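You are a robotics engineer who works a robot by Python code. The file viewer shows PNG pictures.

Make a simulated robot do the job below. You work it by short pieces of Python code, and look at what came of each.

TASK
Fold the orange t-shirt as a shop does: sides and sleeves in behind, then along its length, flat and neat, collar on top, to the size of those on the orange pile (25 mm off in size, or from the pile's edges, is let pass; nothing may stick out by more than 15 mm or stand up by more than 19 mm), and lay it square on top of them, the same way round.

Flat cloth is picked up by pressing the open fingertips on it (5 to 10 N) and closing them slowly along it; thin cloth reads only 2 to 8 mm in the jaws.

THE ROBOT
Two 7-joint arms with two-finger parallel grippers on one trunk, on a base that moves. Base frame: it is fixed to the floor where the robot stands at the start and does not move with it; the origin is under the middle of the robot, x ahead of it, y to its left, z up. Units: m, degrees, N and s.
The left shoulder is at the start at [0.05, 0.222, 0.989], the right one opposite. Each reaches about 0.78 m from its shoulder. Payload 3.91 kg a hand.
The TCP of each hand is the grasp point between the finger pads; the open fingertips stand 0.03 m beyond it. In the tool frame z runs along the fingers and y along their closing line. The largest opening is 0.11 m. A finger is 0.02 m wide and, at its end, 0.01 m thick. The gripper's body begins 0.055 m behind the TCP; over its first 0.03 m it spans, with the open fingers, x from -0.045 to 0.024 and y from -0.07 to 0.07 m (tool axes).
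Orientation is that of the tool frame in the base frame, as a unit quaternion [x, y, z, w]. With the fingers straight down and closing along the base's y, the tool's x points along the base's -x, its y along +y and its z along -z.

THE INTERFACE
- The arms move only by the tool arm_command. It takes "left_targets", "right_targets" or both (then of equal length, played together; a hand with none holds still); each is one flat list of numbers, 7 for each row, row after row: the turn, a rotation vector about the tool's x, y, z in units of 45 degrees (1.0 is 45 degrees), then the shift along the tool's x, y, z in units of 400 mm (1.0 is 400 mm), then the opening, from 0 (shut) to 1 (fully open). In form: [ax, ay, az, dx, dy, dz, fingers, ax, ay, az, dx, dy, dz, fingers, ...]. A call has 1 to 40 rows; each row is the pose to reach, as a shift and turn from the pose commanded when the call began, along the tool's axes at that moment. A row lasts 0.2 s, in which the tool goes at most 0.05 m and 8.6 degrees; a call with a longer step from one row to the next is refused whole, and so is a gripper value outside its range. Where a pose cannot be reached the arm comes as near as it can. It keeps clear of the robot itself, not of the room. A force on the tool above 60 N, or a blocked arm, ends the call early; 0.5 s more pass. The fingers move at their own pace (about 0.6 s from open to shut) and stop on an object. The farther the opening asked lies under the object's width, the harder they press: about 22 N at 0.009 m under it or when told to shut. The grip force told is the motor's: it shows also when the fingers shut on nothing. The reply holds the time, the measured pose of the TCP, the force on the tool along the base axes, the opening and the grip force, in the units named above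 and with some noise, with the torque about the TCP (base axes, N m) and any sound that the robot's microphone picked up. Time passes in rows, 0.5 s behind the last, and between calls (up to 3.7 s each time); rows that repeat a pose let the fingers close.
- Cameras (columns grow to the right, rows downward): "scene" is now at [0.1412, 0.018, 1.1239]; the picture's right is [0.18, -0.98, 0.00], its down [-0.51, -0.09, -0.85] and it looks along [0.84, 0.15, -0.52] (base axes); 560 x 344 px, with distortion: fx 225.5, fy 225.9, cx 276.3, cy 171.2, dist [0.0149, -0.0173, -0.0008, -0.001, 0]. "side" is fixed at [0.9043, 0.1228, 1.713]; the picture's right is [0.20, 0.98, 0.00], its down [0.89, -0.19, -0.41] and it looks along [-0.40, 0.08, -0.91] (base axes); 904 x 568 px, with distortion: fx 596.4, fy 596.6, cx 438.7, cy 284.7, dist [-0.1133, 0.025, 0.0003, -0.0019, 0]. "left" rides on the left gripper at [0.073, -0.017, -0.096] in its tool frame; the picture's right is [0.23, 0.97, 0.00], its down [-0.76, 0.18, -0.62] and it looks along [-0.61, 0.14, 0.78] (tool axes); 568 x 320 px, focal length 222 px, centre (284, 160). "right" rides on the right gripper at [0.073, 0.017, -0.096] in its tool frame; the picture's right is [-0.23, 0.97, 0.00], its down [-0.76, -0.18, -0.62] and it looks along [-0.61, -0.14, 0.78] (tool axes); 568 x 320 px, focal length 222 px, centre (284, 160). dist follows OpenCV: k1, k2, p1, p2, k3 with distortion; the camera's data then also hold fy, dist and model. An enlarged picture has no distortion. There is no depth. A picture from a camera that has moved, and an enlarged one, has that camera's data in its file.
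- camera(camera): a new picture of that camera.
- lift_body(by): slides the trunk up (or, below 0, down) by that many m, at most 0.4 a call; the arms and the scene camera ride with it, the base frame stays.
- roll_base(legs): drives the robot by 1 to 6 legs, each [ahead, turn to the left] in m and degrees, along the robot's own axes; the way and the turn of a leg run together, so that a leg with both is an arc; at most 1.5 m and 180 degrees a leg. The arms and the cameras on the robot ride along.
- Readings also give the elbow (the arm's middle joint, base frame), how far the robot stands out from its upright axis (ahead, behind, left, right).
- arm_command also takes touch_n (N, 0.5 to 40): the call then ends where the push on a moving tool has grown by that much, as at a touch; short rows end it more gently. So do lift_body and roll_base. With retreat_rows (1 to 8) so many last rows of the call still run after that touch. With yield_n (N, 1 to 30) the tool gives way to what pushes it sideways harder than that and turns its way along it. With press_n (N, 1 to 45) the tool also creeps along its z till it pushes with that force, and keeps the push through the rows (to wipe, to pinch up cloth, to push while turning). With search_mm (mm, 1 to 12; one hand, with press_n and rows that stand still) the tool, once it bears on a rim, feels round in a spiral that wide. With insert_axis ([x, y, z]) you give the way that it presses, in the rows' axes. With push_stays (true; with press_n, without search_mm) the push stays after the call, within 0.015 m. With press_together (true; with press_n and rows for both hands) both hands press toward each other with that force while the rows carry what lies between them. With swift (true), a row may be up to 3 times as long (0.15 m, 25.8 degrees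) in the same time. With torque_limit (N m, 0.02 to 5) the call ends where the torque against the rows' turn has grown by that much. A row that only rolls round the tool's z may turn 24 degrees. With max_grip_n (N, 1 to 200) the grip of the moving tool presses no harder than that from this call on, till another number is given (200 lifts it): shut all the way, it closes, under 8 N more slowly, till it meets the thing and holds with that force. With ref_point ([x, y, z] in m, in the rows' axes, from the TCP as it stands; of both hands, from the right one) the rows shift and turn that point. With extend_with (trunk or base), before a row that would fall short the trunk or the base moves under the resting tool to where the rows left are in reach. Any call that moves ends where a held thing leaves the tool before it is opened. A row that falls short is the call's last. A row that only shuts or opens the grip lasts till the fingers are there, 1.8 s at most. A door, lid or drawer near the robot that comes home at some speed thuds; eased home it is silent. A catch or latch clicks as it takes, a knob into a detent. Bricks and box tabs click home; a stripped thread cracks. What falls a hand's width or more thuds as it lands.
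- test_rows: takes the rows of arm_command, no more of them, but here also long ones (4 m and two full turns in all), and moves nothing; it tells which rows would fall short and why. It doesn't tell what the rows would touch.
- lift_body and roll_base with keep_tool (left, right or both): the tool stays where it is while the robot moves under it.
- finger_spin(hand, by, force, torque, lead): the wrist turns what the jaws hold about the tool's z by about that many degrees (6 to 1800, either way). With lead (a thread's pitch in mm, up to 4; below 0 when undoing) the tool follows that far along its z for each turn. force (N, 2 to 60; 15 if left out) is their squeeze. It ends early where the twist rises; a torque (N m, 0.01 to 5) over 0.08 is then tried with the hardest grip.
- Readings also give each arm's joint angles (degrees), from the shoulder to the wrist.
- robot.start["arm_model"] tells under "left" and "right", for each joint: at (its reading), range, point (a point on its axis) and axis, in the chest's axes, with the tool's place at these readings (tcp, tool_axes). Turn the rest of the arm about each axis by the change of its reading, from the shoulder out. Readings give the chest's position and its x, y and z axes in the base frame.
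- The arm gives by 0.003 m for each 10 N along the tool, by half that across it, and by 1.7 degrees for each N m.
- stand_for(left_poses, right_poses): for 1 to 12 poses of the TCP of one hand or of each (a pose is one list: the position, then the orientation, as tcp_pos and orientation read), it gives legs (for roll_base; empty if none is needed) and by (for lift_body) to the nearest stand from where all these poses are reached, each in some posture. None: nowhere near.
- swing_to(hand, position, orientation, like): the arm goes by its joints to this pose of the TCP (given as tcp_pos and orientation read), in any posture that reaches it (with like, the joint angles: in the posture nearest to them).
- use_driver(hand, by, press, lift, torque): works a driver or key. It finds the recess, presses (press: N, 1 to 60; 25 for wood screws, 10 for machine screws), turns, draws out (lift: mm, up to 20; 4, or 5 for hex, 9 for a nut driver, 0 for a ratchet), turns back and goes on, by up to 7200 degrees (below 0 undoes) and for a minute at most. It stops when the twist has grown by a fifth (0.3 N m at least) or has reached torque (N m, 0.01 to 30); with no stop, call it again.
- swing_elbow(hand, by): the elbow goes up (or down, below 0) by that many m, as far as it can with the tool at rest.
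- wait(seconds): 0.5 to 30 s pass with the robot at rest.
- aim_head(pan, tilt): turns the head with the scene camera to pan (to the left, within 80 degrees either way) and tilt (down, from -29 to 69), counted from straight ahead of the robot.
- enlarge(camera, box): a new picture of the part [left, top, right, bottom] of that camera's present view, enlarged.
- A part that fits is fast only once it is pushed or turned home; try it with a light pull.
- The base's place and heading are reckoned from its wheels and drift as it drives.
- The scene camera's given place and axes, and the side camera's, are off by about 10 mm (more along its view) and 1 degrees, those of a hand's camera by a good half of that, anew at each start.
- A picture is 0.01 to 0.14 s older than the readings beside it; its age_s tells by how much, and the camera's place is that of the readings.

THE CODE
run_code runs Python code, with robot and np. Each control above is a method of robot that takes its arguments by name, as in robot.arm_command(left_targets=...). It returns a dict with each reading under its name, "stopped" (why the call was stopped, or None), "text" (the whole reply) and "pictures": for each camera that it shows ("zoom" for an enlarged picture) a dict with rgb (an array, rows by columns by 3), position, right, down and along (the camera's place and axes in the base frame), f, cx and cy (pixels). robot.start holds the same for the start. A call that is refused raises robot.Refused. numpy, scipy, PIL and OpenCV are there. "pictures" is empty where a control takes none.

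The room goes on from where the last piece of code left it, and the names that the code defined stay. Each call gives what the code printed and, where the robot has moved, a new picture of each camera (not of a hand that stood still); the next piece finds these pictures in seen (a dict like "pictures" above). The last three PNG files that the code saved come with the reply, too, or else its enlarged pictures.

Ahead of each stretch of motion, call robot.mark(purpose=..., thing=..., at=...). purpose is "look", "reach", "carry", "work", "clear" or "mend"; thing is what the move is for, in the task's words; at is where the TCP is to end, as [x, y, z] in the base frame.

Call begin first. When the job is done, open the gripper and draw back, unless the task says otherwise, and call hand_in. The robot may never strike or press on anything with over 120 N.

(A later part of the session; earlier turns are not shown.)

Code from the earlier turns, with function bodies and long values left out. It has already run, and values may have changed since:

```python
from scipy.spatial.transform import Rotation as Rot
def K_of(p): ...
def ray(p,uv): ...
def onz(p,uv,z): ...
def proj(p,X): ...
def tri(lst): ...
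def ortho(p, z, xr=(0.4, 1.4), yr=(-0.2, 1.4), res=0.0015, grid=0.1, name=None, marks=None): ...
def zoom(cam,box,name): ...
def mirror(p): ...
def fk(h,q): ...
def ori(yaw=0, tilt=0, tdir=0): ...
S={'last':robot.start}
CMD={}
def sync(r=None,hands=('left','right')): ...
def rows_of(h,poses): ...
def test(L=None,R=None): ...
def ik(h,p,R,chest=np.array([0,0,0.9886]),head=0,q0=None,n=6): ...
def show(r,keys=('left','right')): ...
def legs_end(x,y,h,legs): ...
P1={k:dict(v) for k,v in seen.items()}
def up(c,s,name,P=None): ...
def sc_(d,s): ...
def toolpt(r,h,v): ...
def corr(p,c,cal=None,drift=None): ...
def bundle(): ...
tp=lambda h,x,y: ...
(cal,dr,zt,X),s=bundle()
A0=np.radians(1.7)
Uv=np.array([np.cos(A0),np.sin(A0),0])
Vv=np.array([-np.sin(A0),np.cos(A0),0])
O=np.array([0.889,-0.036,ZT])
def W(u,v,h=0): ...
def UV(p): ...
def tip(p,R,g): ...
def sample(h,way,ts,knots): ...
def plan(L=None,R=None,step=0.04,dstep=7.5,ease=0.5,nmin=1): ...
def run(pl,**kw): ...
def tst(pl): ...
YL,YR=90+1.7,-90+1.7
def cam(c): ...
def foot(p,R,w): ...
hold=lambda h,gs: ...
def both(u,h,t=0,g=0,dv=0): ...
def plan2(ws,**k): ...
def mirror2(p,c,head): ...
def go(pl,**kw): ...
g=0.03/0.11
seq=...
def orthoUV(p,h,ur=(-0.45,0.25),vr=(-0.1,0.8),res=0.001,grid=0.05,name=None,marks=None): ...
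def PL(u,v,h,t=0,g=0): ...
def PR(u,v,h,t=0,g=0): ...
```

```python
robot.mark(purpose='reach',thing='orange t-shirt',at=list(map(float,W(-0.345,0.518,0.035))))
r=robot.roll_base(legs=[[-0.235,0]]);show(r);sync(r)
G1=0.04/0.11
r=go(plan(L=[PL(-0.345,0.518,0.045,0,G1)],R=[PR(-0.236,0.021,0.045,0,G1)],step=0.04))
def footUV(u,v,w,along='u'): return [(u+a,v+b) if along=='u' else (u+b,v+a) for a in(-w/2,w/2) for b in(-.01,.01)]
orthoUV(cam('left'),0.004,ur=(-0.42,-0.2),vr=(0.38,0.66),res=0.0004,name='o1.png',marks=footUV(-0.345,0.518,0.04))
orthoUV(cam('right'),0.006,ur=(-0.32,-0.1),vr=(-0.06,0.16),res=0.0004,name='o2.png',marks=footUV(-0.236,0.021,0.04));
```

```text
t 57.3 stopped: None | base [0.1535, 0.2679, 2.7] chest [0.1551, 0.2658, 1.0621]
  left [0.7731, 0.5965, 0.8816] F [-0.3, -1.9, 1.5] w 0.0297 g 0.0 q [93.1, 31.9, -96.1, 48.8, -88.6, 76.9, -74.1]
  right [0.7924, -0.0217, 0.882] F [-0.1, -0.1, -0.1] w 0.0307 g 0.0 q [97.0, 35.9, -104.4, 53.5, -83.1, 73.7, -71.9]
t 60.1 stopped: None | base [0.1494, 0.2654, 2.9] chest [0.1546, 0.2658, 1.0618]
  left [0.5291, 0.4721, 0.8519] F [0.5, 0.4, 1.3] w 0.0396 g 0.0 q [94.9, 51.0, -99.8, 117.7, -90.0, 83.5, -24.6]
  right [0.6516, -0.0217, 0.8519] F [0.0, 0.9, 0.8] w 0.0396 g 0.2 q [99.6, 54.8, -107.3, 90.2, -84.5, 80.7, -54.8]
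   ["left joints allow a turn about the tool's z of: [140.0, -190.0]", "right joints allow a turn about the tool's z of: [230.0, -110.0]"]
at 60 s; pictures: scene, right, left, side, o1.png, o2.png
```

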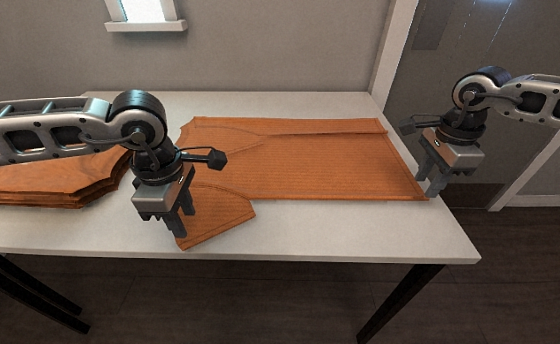

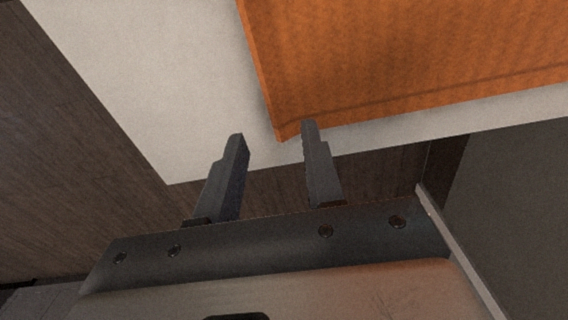

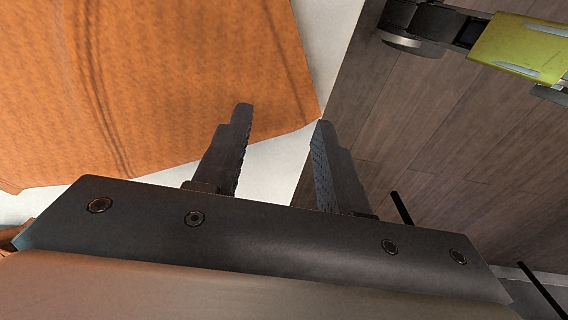

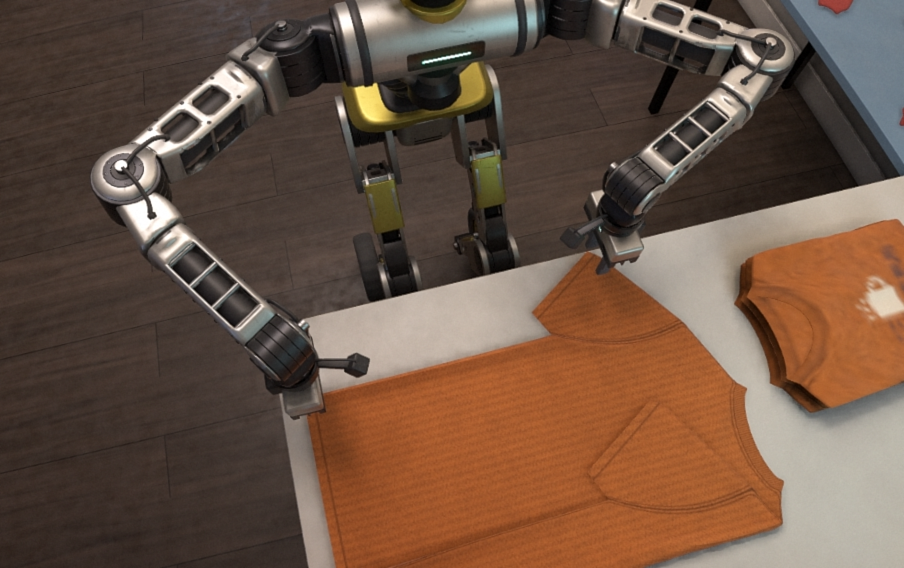

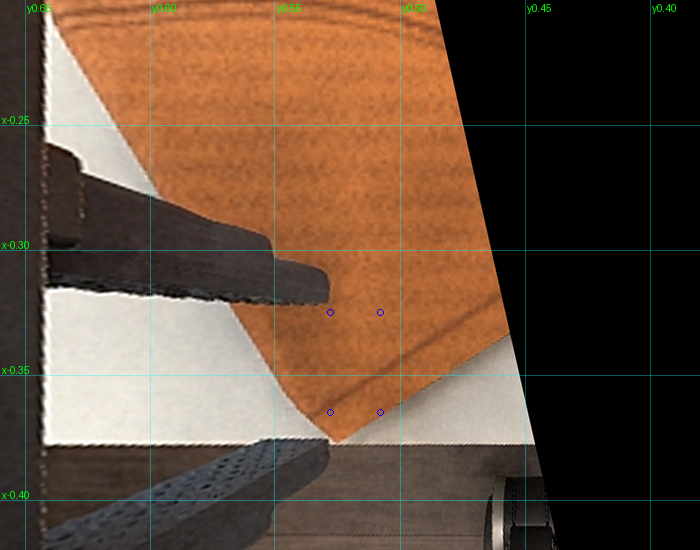

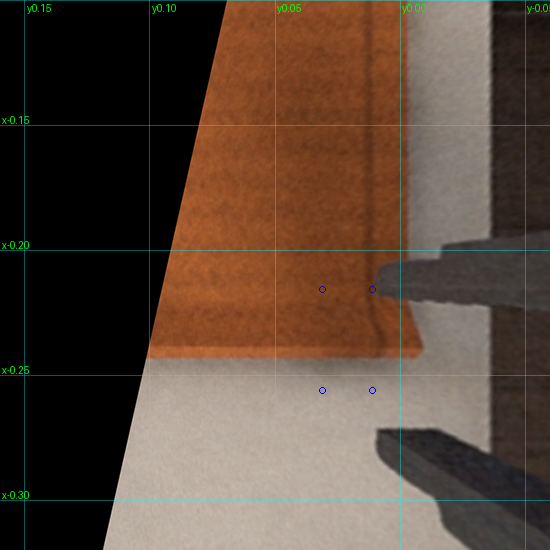

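```python
go(plan(L=[PL(-0.344,0.524,0.011,0,G1)],R=[PR(-0.232,0.018,0.011,0,G1)],step=0.02))
robot.mark(purpose='work',thing='orange t-shirt',at=list(map(float,W(-0.344,0.524,0.035))))
r=run({h:hold(h,[G1]*7) for h in('left','right')},press_n=8)
gs=list(np.array([0.034,0.028,0.022,0.016,0.008,0,0])/0.11)
r=run({h:hold(h,gs) for h in('left','right')},press_n=8)
zoom('scene',[140,185,240,260],'z1.png');zoom('scene',[380,160,470,220],'z2.png');
```

```text
t 61.1 stopped: None | base [0.1494, 0.2654, 2.9] chest [0.1546, 0.2658, 1.0618]
  left [0.5296, 0.4779, 0.8176] F [0.4, -1.1, -0.3] w 0.0396 g 0.1 q [90.8, 51.3, -101.9, 116.7, -94.6, 79.9, -25.4]
  right [0.6562, -0.0248, 0.8175] F [1.0, 0.7, -0.3] w 0.0396 g 0.0 q [95.4, 53.7, -108.1, 87.8, -86.3, 76.6, -55.8]
   ["left joints allow a turn about the tool's z of: [140.0, -190.0]", "right joints allow a turn about the tool's z of: [230.0, -110.0]"]
t 62.7 stopped: None | base [0.1494, 0.2654, 2.9] chest [0.1537, 0.2658, 1.0619]
  left [0.5298, 0.4778, 0.8123] F [0.6, -0.3, 8.4] w 0.0396 g 0.0 q [90.1, 51.2, -102.2, 116.4, -95.4, 79.3, -25.5]
  right [0.6562, -0.0245, 0.8124] F [-0.4, -0.1, 7.2] w 0.0396 g 0.1 q [94.7, 53.8, -108.2, 87.9, -87.0, 75.5, -55.4]
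  synced left [ 0.0002  0.0002 -0.0057]
  synced right [-0.0004  0.0004 -0.0056]
   ["left joints allow a turn about the tool's z of: [140.0, -200.0]", "right joints allow a turn about the tool's z of: [230.0, -110.0]"]
t 70.5 stopped: None | base [0.1494, 0.2654, 2.9] chest [0.1537, 0.2659, 1.0619]
  left [0.5299, 0.4774, 0.8124] F [-1.8, -2.2, 7.8] w 0.0023 g 12.0 q [89.9, 51.4, -101.9, 116.5, -95.4, 79.1, -25.6]
  right [0.6571, -0.0242, 0.8127] F [0.6, 0.4, 8.1] w 0.0033 g 16.8 q [94.6, 53.7, -108.0, 87.6, -86.9, 75.5, -55.5]
  synced left [ 0.0001 -0.0004  0.0001]
  synced right [0.0009 0.0003 0.0003]
   ["left joints allow a turn about the tool's z of: [140.0, -200.0]", "right joints allow a turn about the tool's z of: [230.0, -110.0]"]
at 71 s; pictures: scene, right, left, side, z1.png, z2.png
```

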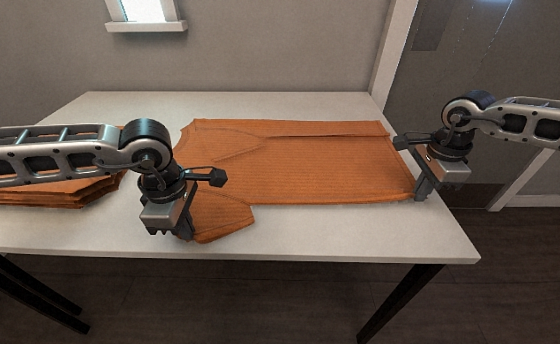

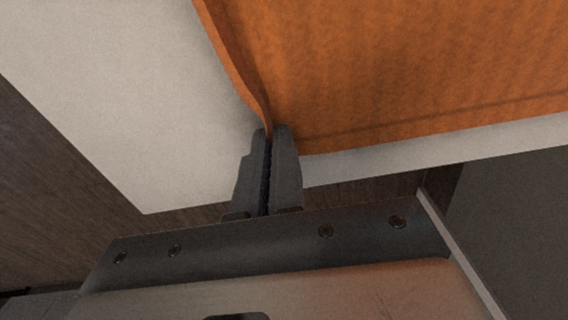

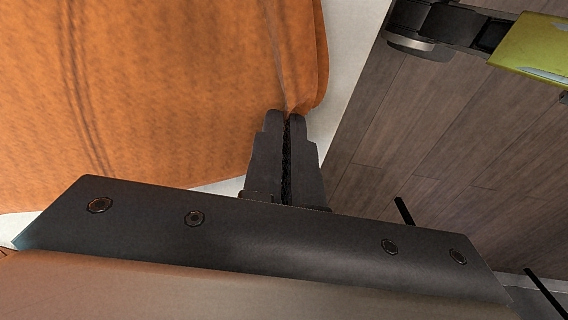

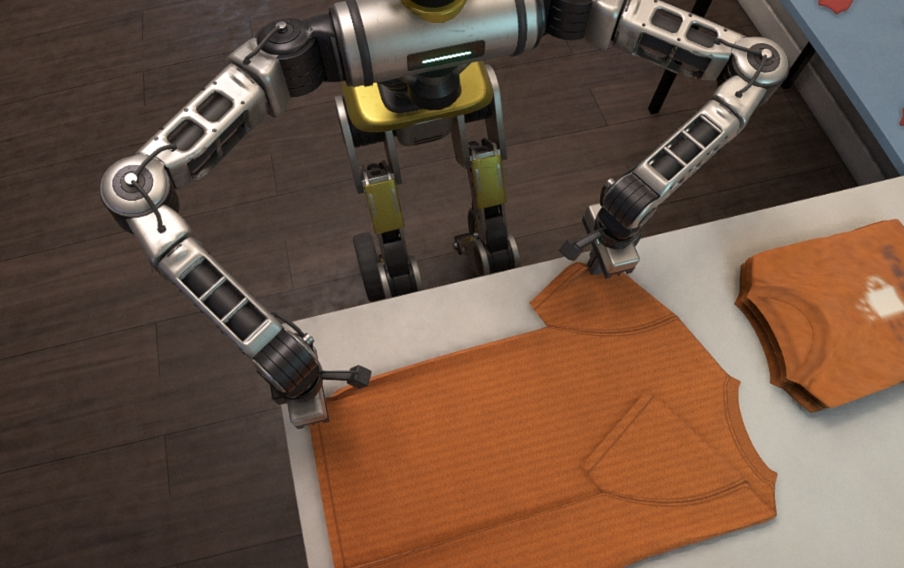

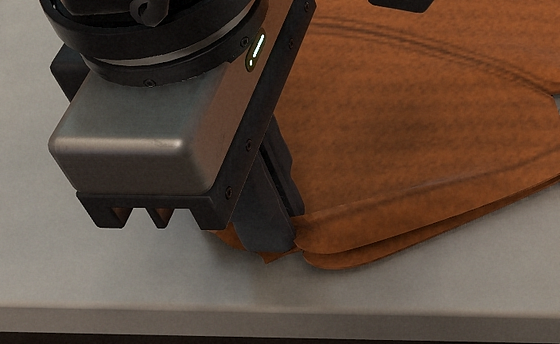

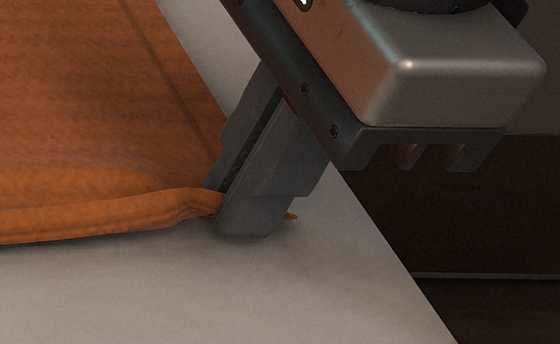

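```python
robot.mark(purpose='work',thing='orange t-shirt',at=list(map(float,W(-0.15,0.524,0.05))))
pl=plan(L=[PL(-0.352,0.524,0.045),PL(-0.395,0.524,0.115),PL(-0.44,0.524,0.17)],R=[PR(-0.25,0.018,0.025),PR(-0.317,0.018,0.043),PR(-0.38,0.018,0.055)],step=0.018)
r=go(pl)
orthoUV(cam('side'),0.006,name='o1.png',res=0.001);orthoUV(cam('scene'),0.006,name='o2.png',res=0.001);
```

```text
t 73.5 stopped: None | base [0.1494, 0.2654, 2.9] chest [0.1547, 0.2658, 1.0622]
  left [0.4333, 0.4745, 0.9739] F [1.4, -0.5, 1.5] w 0.0023 g 10.9 q [110.1, 59.2, -86.7, 135.0, -68.1, 97.3, -13.6]
  right [0.508, -0.03, 0.858] F [0.6, 1.1, -0.4] w 0.0033 g 17.5 q [101.2, 78.2, -105.3, 125.7, -90.6, 85.4, -41.5]
   ["left joints allow a turn about the tool's z of: [160.0, -190.0]", "right joints allow a turn about the tool's z of: [210.0, -130.0]"]
at 74 s; pictures: scene, right, left, side, o1.png, o2.png
```

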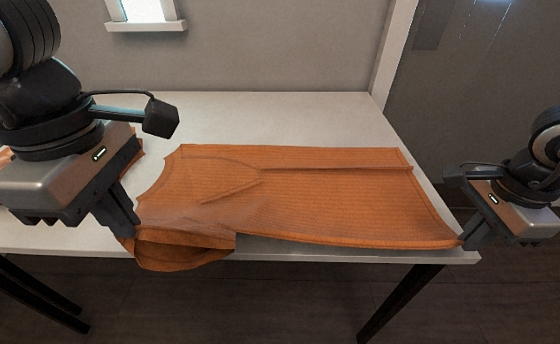

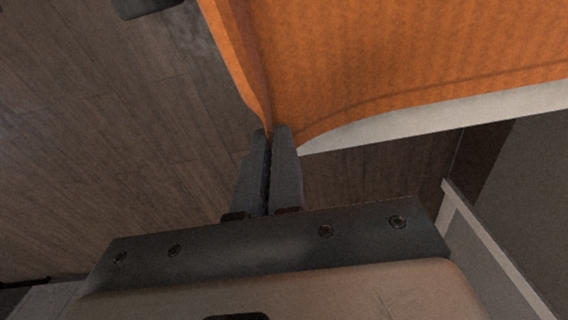

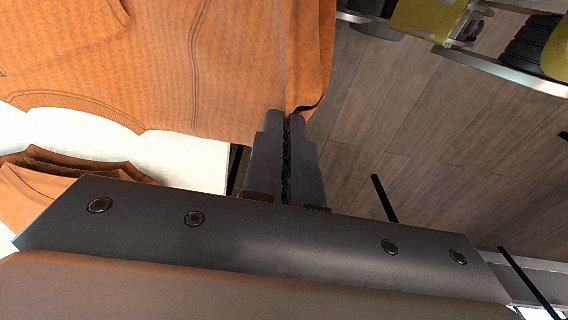

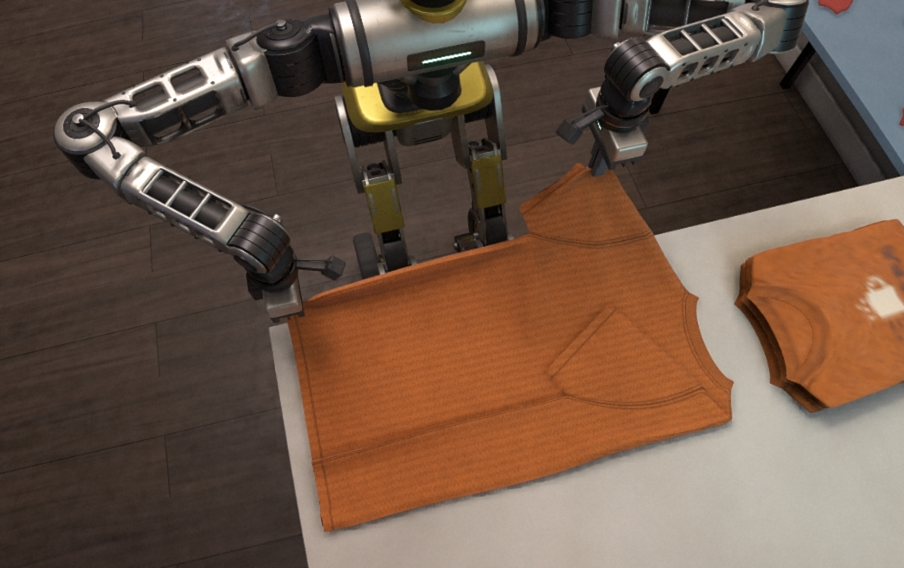

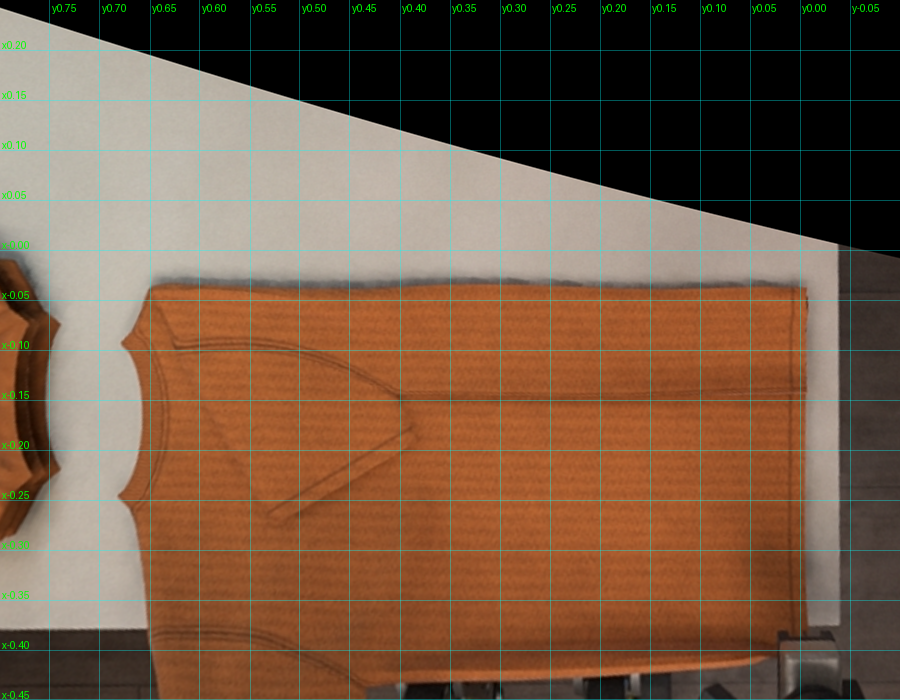

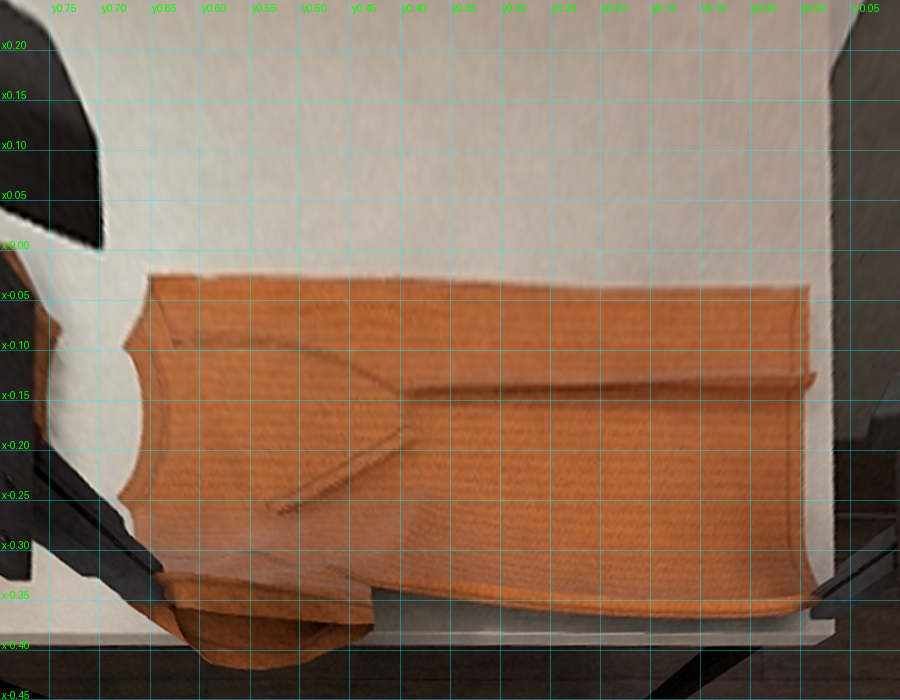

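```python
a,b=0.518,0.014
pl=plan(L=[PL(-0.36,a,0.170),PL(-0.29,a,0.170),PL(-0.21,a,0.128,-3),PL(-0.162,a,0.065,-6),PL(-0.146,a,0.032,-7)],
        R=[PR(-0.34,b,0.060,-5),PR(-0.305,b,0.066,-12),PR(-0.277,b,0.054,-22),PR(-0.260,b,0.034,-28),PR(-0.254,b,0.024,-30)],step=0.02)
r=go(pl)
orthoUV(cam('side'),0.008,ur=(-0.42,0.05),name='o1.png',res=0.0008);orthoUV(cam('scene'),0.008,ur=(-0.42,0.05),name='o2.png',res=0.0008);
```

```text
t 79.0 stopped: None | base [0.1494, 0.2654, 2.9] chest [0.1546, 0.2658, 1.0621]
  left [0.7308, 0.4781, 0.8351] F [0.6, -0.4, 0.3] w 0.0023 g 11.5 q [87.9, 16.1, -95.4, 41.3, -84.2, 91.1, -66.1]
  right [0.6487, -0.0294, 0.8216] F [1.2, -0.3, 0.3] w 0.0033 g 16.8 q [89.7, 36.0, -108.1, 53.8, -70.0, 104.4, -72.4]
   ["left joints allow a turn about the tool's z of: [100.0, -240.0]", "right joints allow a turn about the tool's z of: [250.0, -100.0]"]
at 79 s; pictures: scene, right, left, side, o1.png, o2.png
```

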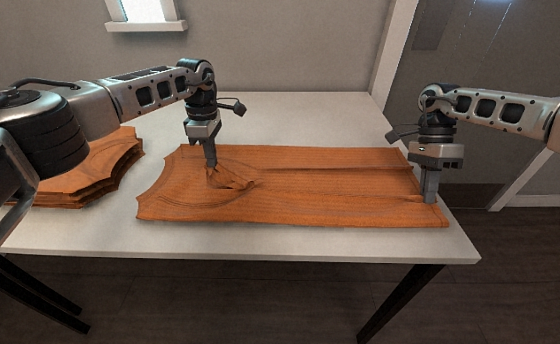

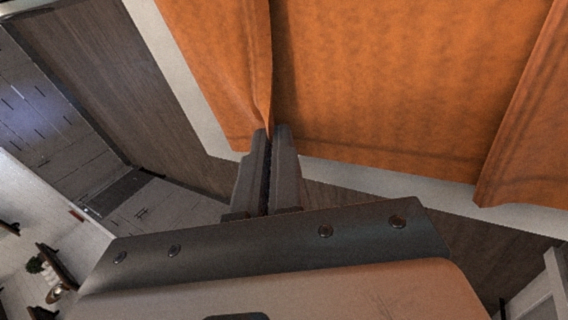

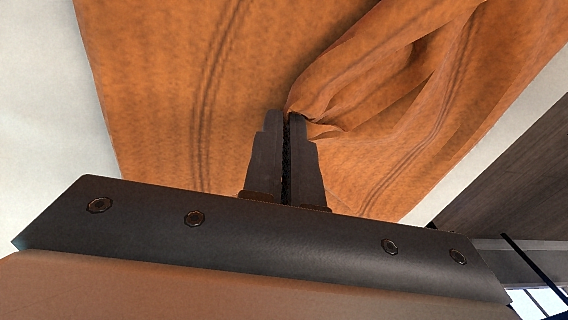

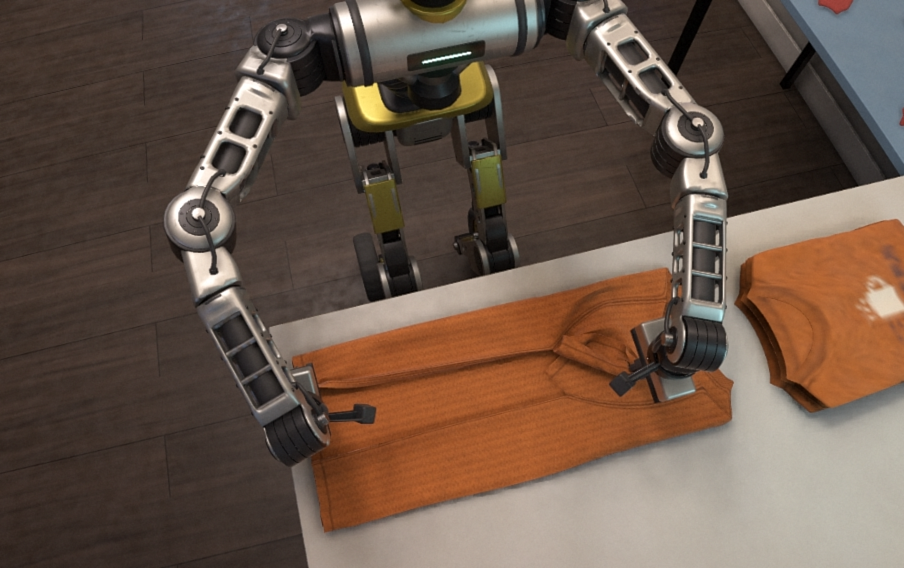

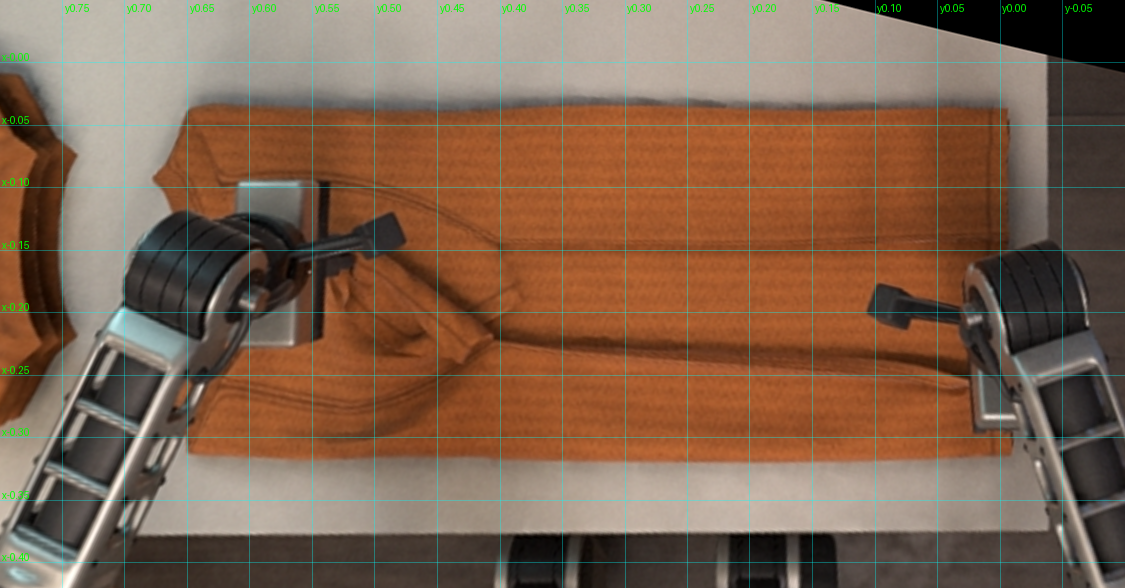

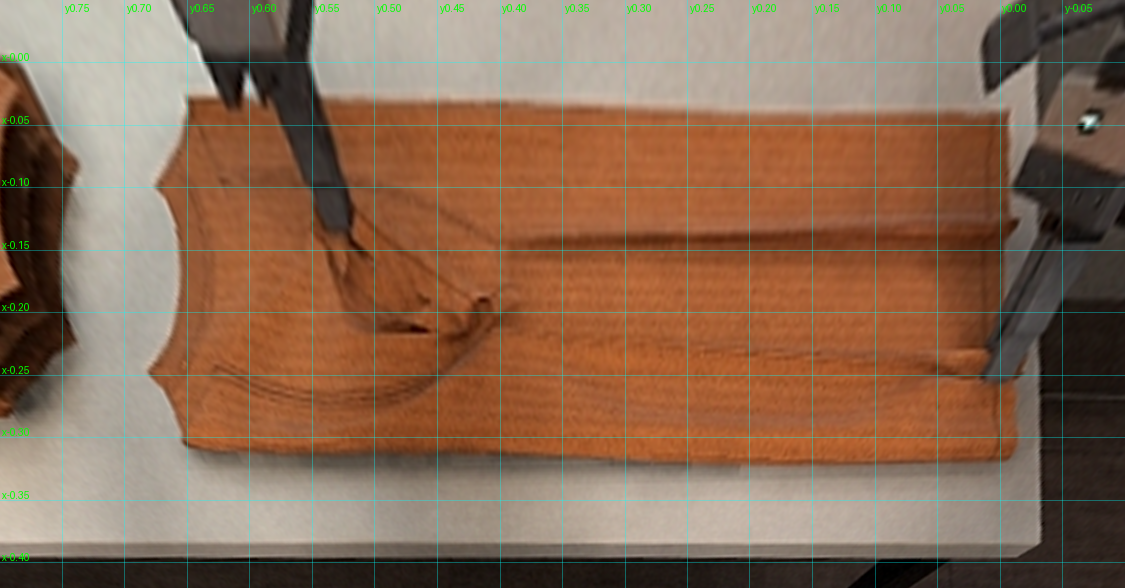

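```python
za=zoom('side',[520,280,700,400],'z1.png');zb_=zoom('scene',[180,145,280,215],'z2.png');zc_=zoom('left',[230,0,530,200],'z3.png')
```

```text
at 79 s; pictures: z1.png, z2.png, z3.png
```

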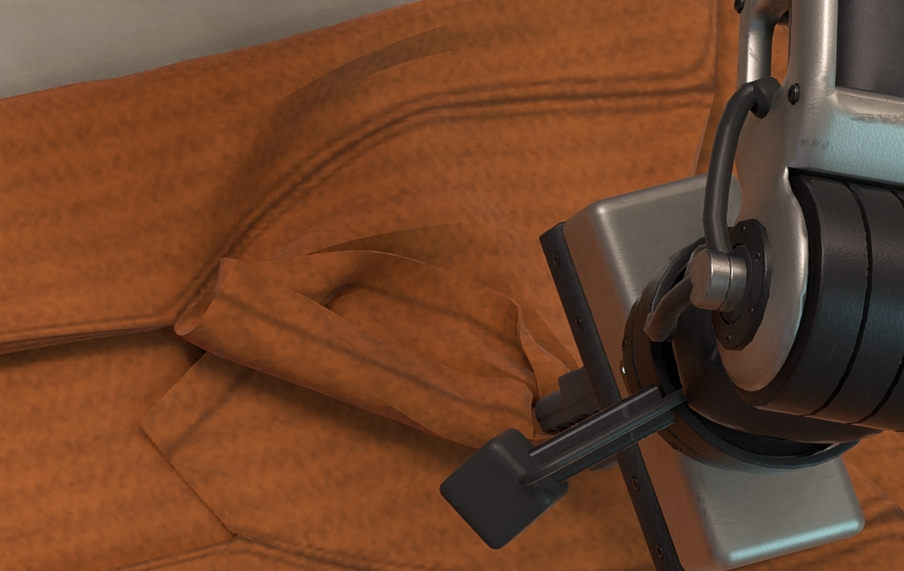

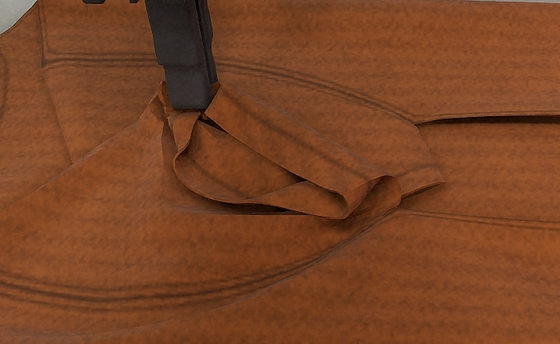

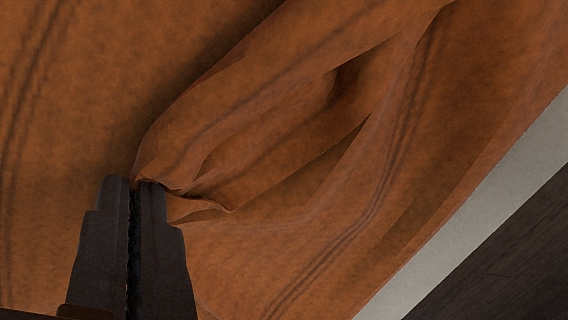

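```python
go(plan(L=[PL(-0.134,a-0.002,0.021,-6)],R=[PR(-0.247,b,0.015,-32)],step=0.008))
robot.mark(purpose='clear',thing='orange t-shirt',at=list(map(float,W(-0.2,b,0.11))))
g=0.026/0.11
Ls=[PL(-0.128,a-0.003,0.021,-4,g),PL(-0.120,a-0.005,0.020,-2,g),PL(-0.108,a-0.008,0.019,0,g),PL(-0.094,a-0.012,0.018,3,g),PL(-0.080,a-0.016,0.018,6,g),PL(-0.067,a-0.02,0.019,9,g),PL(-0.058,a-0.022,0.027,11,g),PL(-0.058,a-0.02,0.05,11,g),PL(-0.075,a-0.015,0.075,9,g)]
Rs=[PR(-0.243,b,0.018,-28,g),PR(-0.237,b,0.018,-22,g),PR(-0.229,b,0.017,-16,g),PR(-0.220,b,0.016,-10,g),PR(-0.210,b,0.015,-4,g),PR(-0.200,b,0.015,0,g),PR(-0.192,b,0.024,0,g),PR(-0.19,b,0.048,0,g),PR(-0.19,b,0.075,0,g)]
r=go({'left':Ls,'right':Rs})
za=zoom('side',[520,280,700,400],'z1.png');zb_=zoom('scene',[170,135,290,215],'z2.png');zc_=zoom('scene',[330,140,460,235],'z3.png')
```

```text
t 79.9 stopped: None | base [0.1494, 0.2654, 2.9] chest [0.154, 0.2659, 1.0622]
  left [0.7423, 0.476, 0.8242] F [0.1, -0.8, 0.8] w 0.0026 g 11.8 q [86.6, 12.2, -95.5, 33.6, -84.7, 89.7, -69.9]
  right [0.6554, -0.0291, 0.8143] F [-0.4, -1.0, 7.2] w 0.0033 g 17.4 q [87.8, 32.2, -108.3, 46.3, -69.8, 106.3, -76.0]
   ["left joints allow a turn about the tool's z of: [100.0, -240.0]", "right joints allow a turn about the tool's z of: [250.0, -90.0]"]
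t 82.2 stopped: None | base [0.1494, 0.2654, 2.9] chest [0.1548, 0.2657, 1.0622]
  left [0.7942, 0.4646, 0.8775] F [1.3, -1.4, 0.4] w 0.0264 g 0.0 q [91.8, 11.1, -95.2, 34.3, -88.7, 80.5, -67.8]
  right [0.6982, -0.0284, 0.8758] F [-0.5, 0.8, -1.3] w 0.0264 g 0.0 q [99.8, 47.4, -105.5, 74.7, -81.3, 84.4, -62.9]
  synced right [-0.0005 -0.0008 -0.0062]
   ["left joints allow a turn about the tool's z of: [100.0, -240.0]", "right joints allow a turn about the tool's z of: [240.0, -110.0]"]
at 82 s; pictures: scene, right, left, side, z1.png, z2.png, z3.png
```

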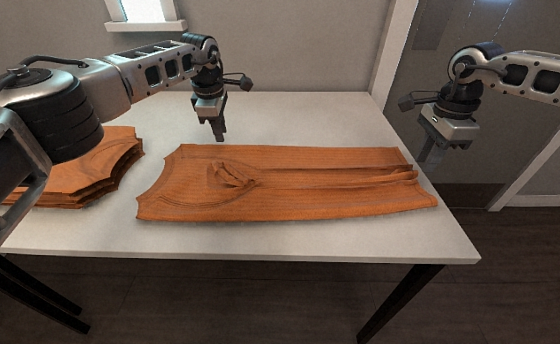

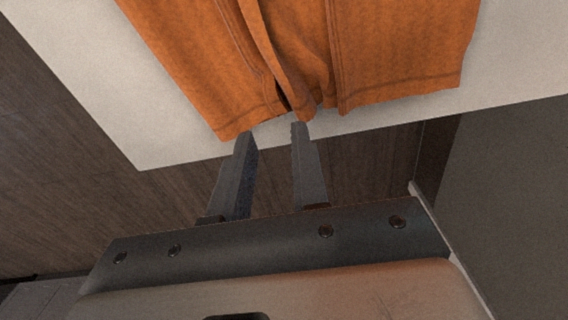

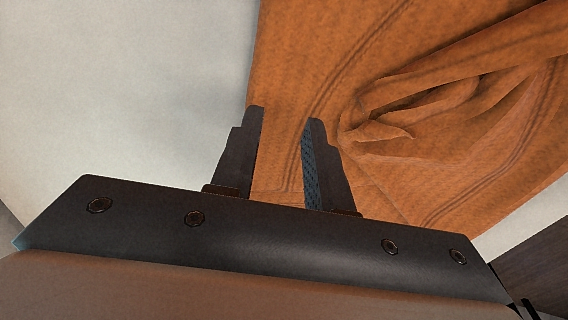

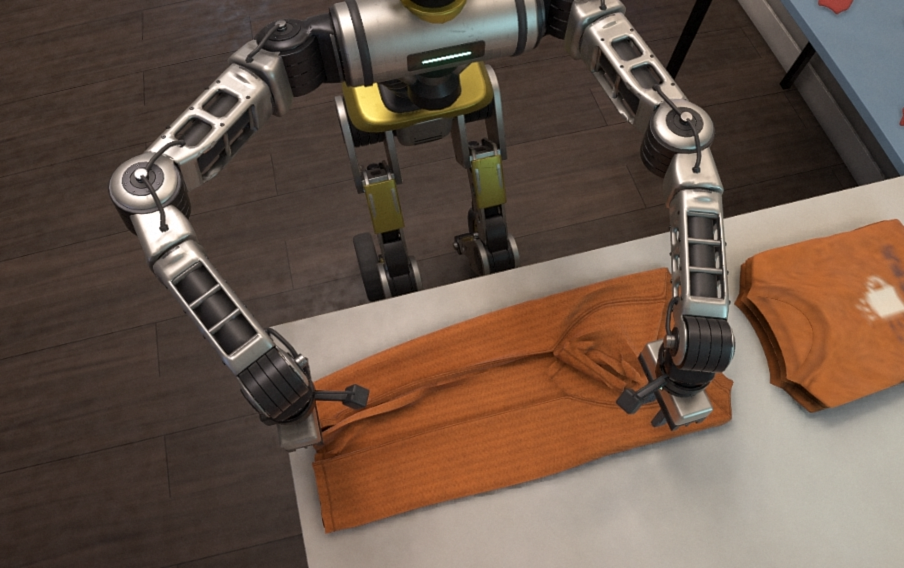

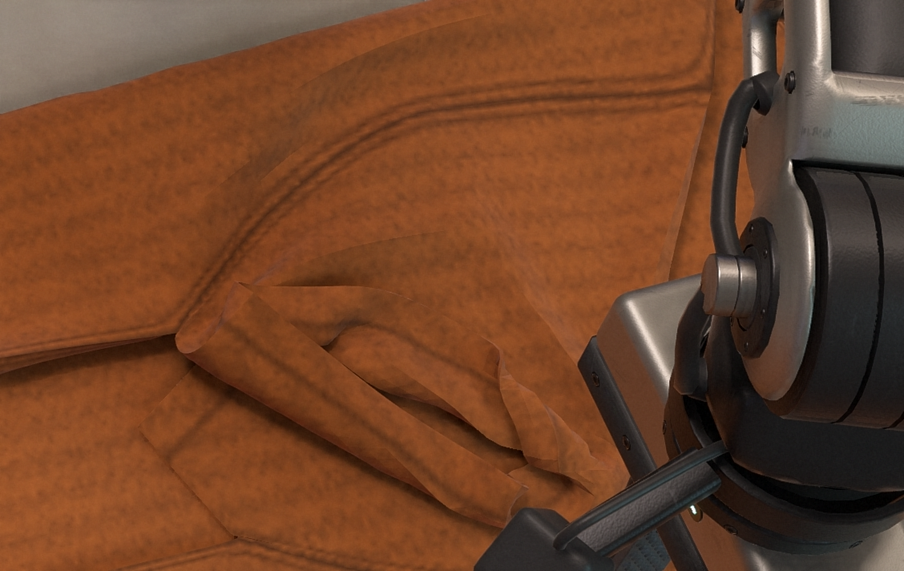

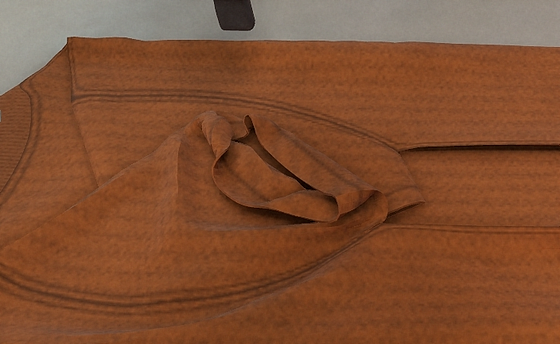

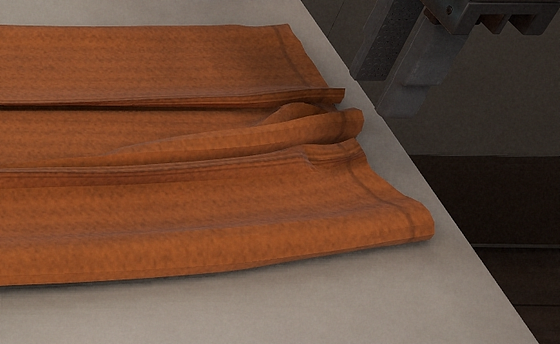

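```python
sync()
orthoUV(cam('side'),0.010,ur=(-0.42,0.05),name='o1.png',res=0.0008);orthoUV(cam('right'),0.010,ur=(-0.35,0.0),vr=(-0.06,0.2),name='o2.png',res=0.0005)
zs_,zc2=corr(za,'side'),corr(zb_,'scene')
orthoUV(zs_,0.02,ur=(-0.33,-0.08),vr=(0.34,0.66),name='o3.png',res=0.0004,grid=0.025)
for k,(p,q) in {'lower corner far':((178,342),(386,210)),'lower corner near':((243,283),(338,218)),'cuff pt':((490,338),(213,172)),'pinch':((520,490),(247,117)),'far sleeve corner':((142,430),(425,200)),'armpit far':((236,537),(399,151)),'sh seam near':((712,95),(0,0))}.items():
    Xp,e=tri([(zs_,p),(zc2,q)]);print(k,UV(Xp),e)
```

```text
lower corner far [-0.2116  0.4021  0.0217] [np.float64(0.0003), np.float64(0.0003)]
lower corner near [-0.2245  0.4277  0.0284] [np.float64(0.0007), np.float64(0.0007)]
cuff pt [-0.1857  0.5053  0.0255] [np.float64(0.0004), np.float64(0.0004)]
pinch [-0.1337  0.4963  0.024 ] [np.float64(0.0005), np.float64(0.0005)]
far sleeve corner [-0.1883  0.3832  0.0072] [np.float64(0.0003), np.float64(0.0003)]
armpit far [-0.145   0.4023  0.0071] [np.float64(0.0003), np.float64(0.0003)]
sh seam near [-0.216   0.5603  0.1581] [np.float64(0.0118), np.float64(0.0118)]
at 82 s; pictures: o1.png, o2.png, o3.png
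```

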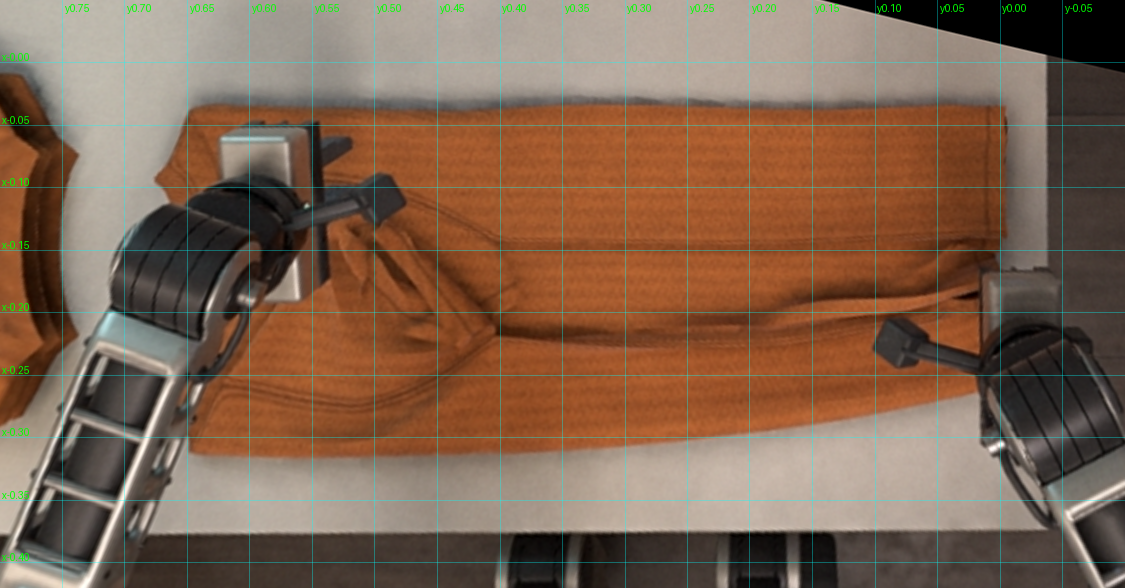

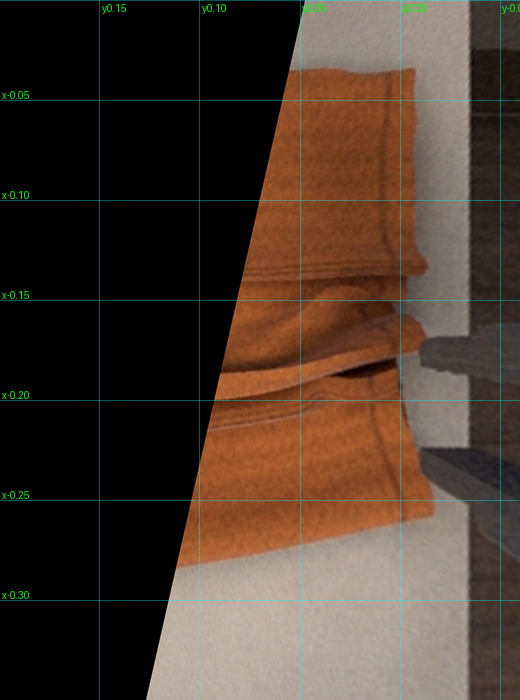

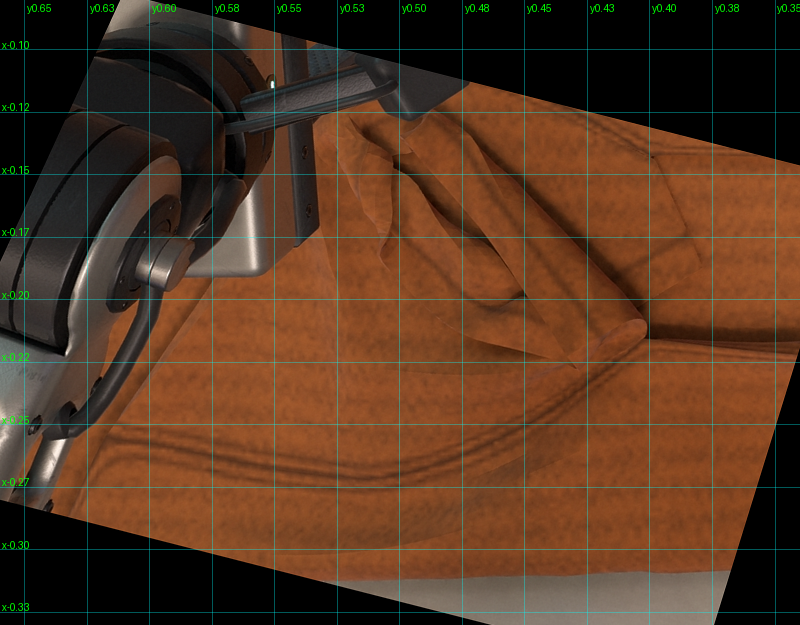

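```python
robot.mark(purpose='mend',thing='orange t-shirt',at=list(map(float,W(-0.294,0.03,0.04))))
g=0.013/0.11
go(plan(R=[PR(-0.228,0.02,0.04,0,g),PR(-0.232,0.022,0.018,0,g)],step=0.02))
r=run({'right':hold('right',[g]*5)},press_n=4)
print(UV(toolpt(r,'right',[0,0,0.03])))
p0=CMD['right'][0].copy()
r=run({'right':[(p0+(-0.062*Uv+0.008*Vv)*t,ori(YR),g) for t in np.linspace(0,1,9)[1:]]},press_n=4)
print(UV(toolpt(r,'right',[0,0,0.03])))
orthoUV(cam('side'),0.010,ur=(-0.42,0.05),name='o1.png',res=0.0008);zc_=zoom('scene',[330,140,460,235],'z3.png')
```

```text
t 83.6 stopped: None | base [0.1494, 0.2654, 2.9] chest [0.1545, 0.2658, 1.0623]
  right [0.6564, -0.0203, 0.8254] F [-0.4, -0.8, 0.2] w 0.0135 g 0.1 q [95.8, 53.5, -107.2, 88.3, -86.2, 77.7, -55.0]
   ["right joints allow a turn about the tool's z of: [230.0, -110.0]"]
t 84.9 stopped: None | base [0.1494, 0.2654, 2.9] chest [0.1546, 0.2658, 1.0623]
  right [0.6564, -0.02, 0.8175] F [0.4, 0.2, 1.9] w 0.0132 g 0.1 q [94.9, 53.3, -107.4, 88.0, -86.6, 76.8, -54.9]
  synced right [-0.      0.0009 -0.0075]
   ["right joints allow a turn about the tool's z of: [230.0, -110.0]"]
[-0.232   0.0228  0.0105]
t 86.9 stopped: None | base [0.1494, 0.2654, 2.9] chest [0.1544, 0.2659, 1.0623]
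  right [0.5946, -0.0145, 0.8154] F [1.7, 1.5, 3.7] w 0.0132 g 0.0 q [95.5, 62.4, -107.8, 105.1, -90.8, 76.5, -46.4]
  synced right [ 0.0004 -0.0007 -0.0021]
   ["right joints allow a turn about the tool's z of: [210.0, -120.0]"]
[-0.2935  0.0304  0.0084]
at 87 s; pictures: scene, right, side, o1.png, z3.png
```

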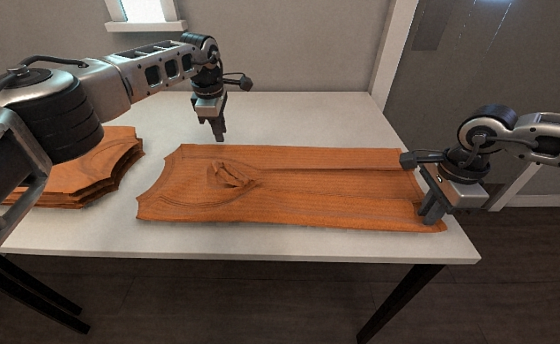

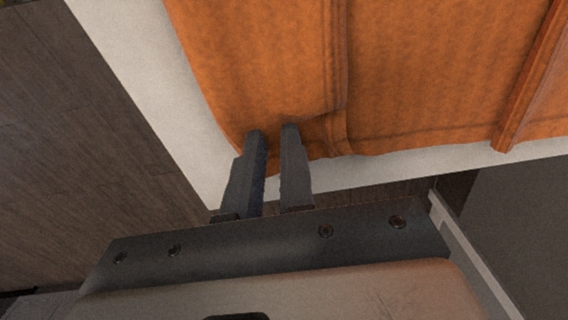

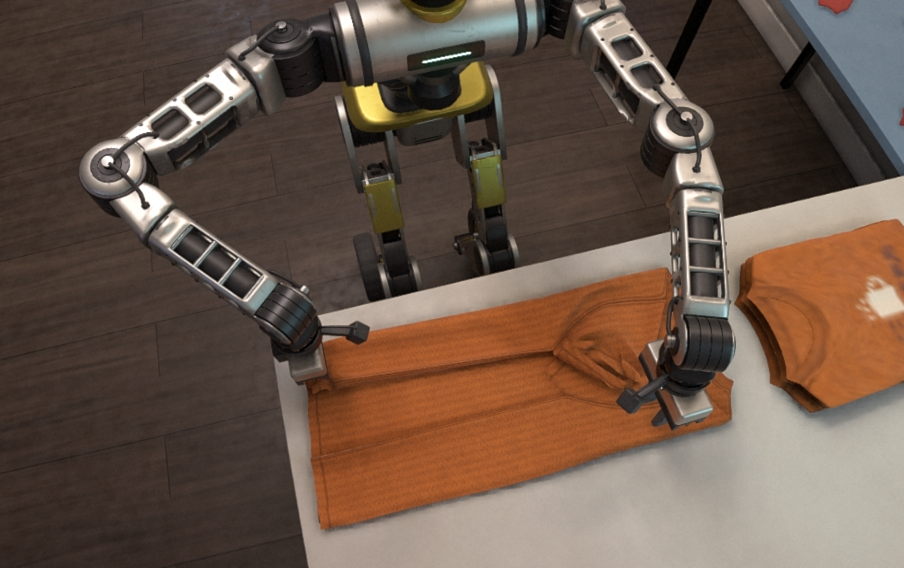

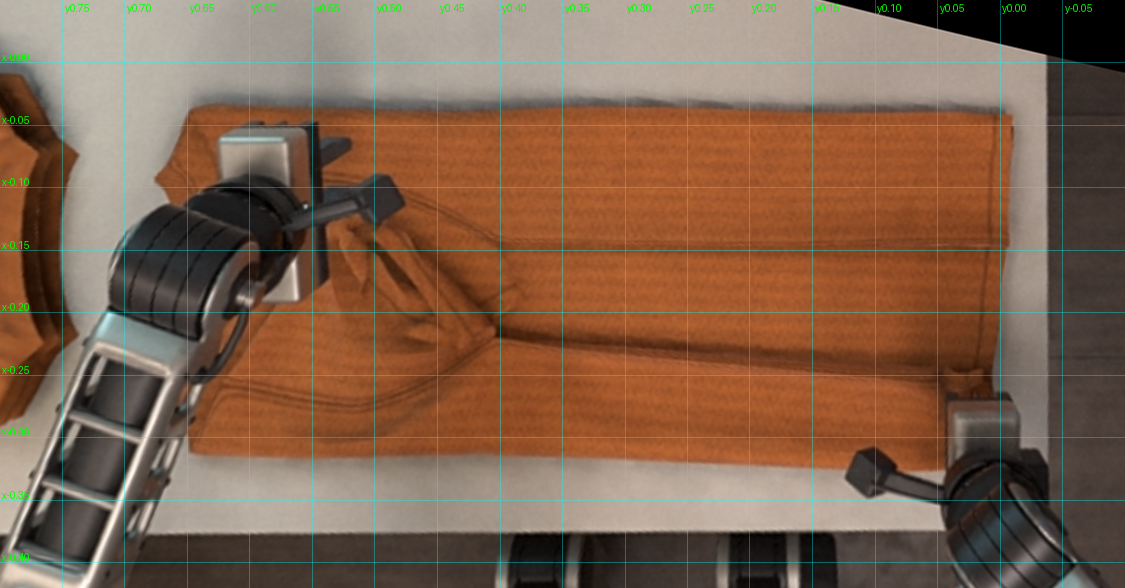

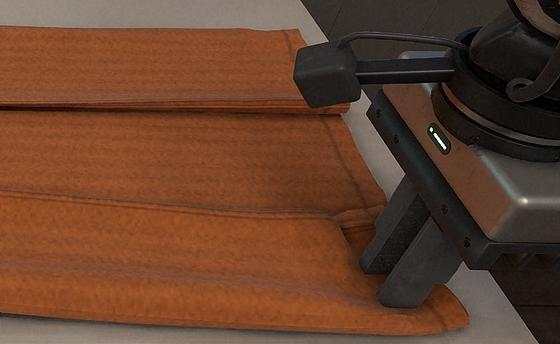

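```python
robot.mark(purpose='mend',thing='orange t-shirt',at=list(map(float,W(-0.13,0.4225,0.044))))
YS=144.7;gS=0.044/0.11
PS=lambda u,v,h,t=0:tip(W(u,v,h),ori(YS,t,-35),gS)
go(plan(L=[PS(-0.21,0.50,0.06),PS(-0.232,0.499,0.018)],R=[PR(-0.294,0.03,0.06,0,0.2),PR(-0.294,0.03,0.085,0,0.4)],step=0.03))
sync()
r=go(plan(L=[PS(-0.224,0.493,0.0135),PS(-0.13,0.4225,0.013),PS(-0.122,0.4165,0.022),PS(-0.122,0.4165,0.06)],step=0.012,ease=0.2))
za=zoom('side',[520,280,700,400],'z1.png');zb_=zoom('scene',[170,135,290,215],'z2.png')
```

```text
t 90.0 stopped: None | base [0.1494, 0.2654, 2.9] chest [0.1546, 0.2658, 1.062]
  left [0.6419, 0.4564, 0.8256] F [0.3, -1.3, 0.5] w 0.0422 g 0.0 q [91.8, 35.0, -101.4, 87.2, -87.9, 79.6, 13.5]
  right [0.5949, -0.0147, 0.8894] F [-0.8, 0.3, -0.3] w 0.0442 g 0.1 q [103.1, 63.2, -103.0, 105.9, -84.7, 87.3, -47.4]
   ["left joints allow a turn about the tool's z of: [180.0, -160.0]", "right joints allow a turn about the tool's z of: [220.0, -120.0]"]
t 93.7 stopped: None | base [0.1494, 0.2654, 2.9] chest [0.1546, 0.2657, 1.062]
  left [0.755, 0.3761, 0.8659] F [-1.6, -1.2, -0.2] w 0.0422 g 0.1 q [91.4, 1.6, -97.0, 32.6, -83.3, 87.5, -7.5]
   ["left joints allow a turn about the tool's z of: [160.0, -180.0]"]
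at 94 s; pictures: scene, right, left, side, z1.png, z2.png
```

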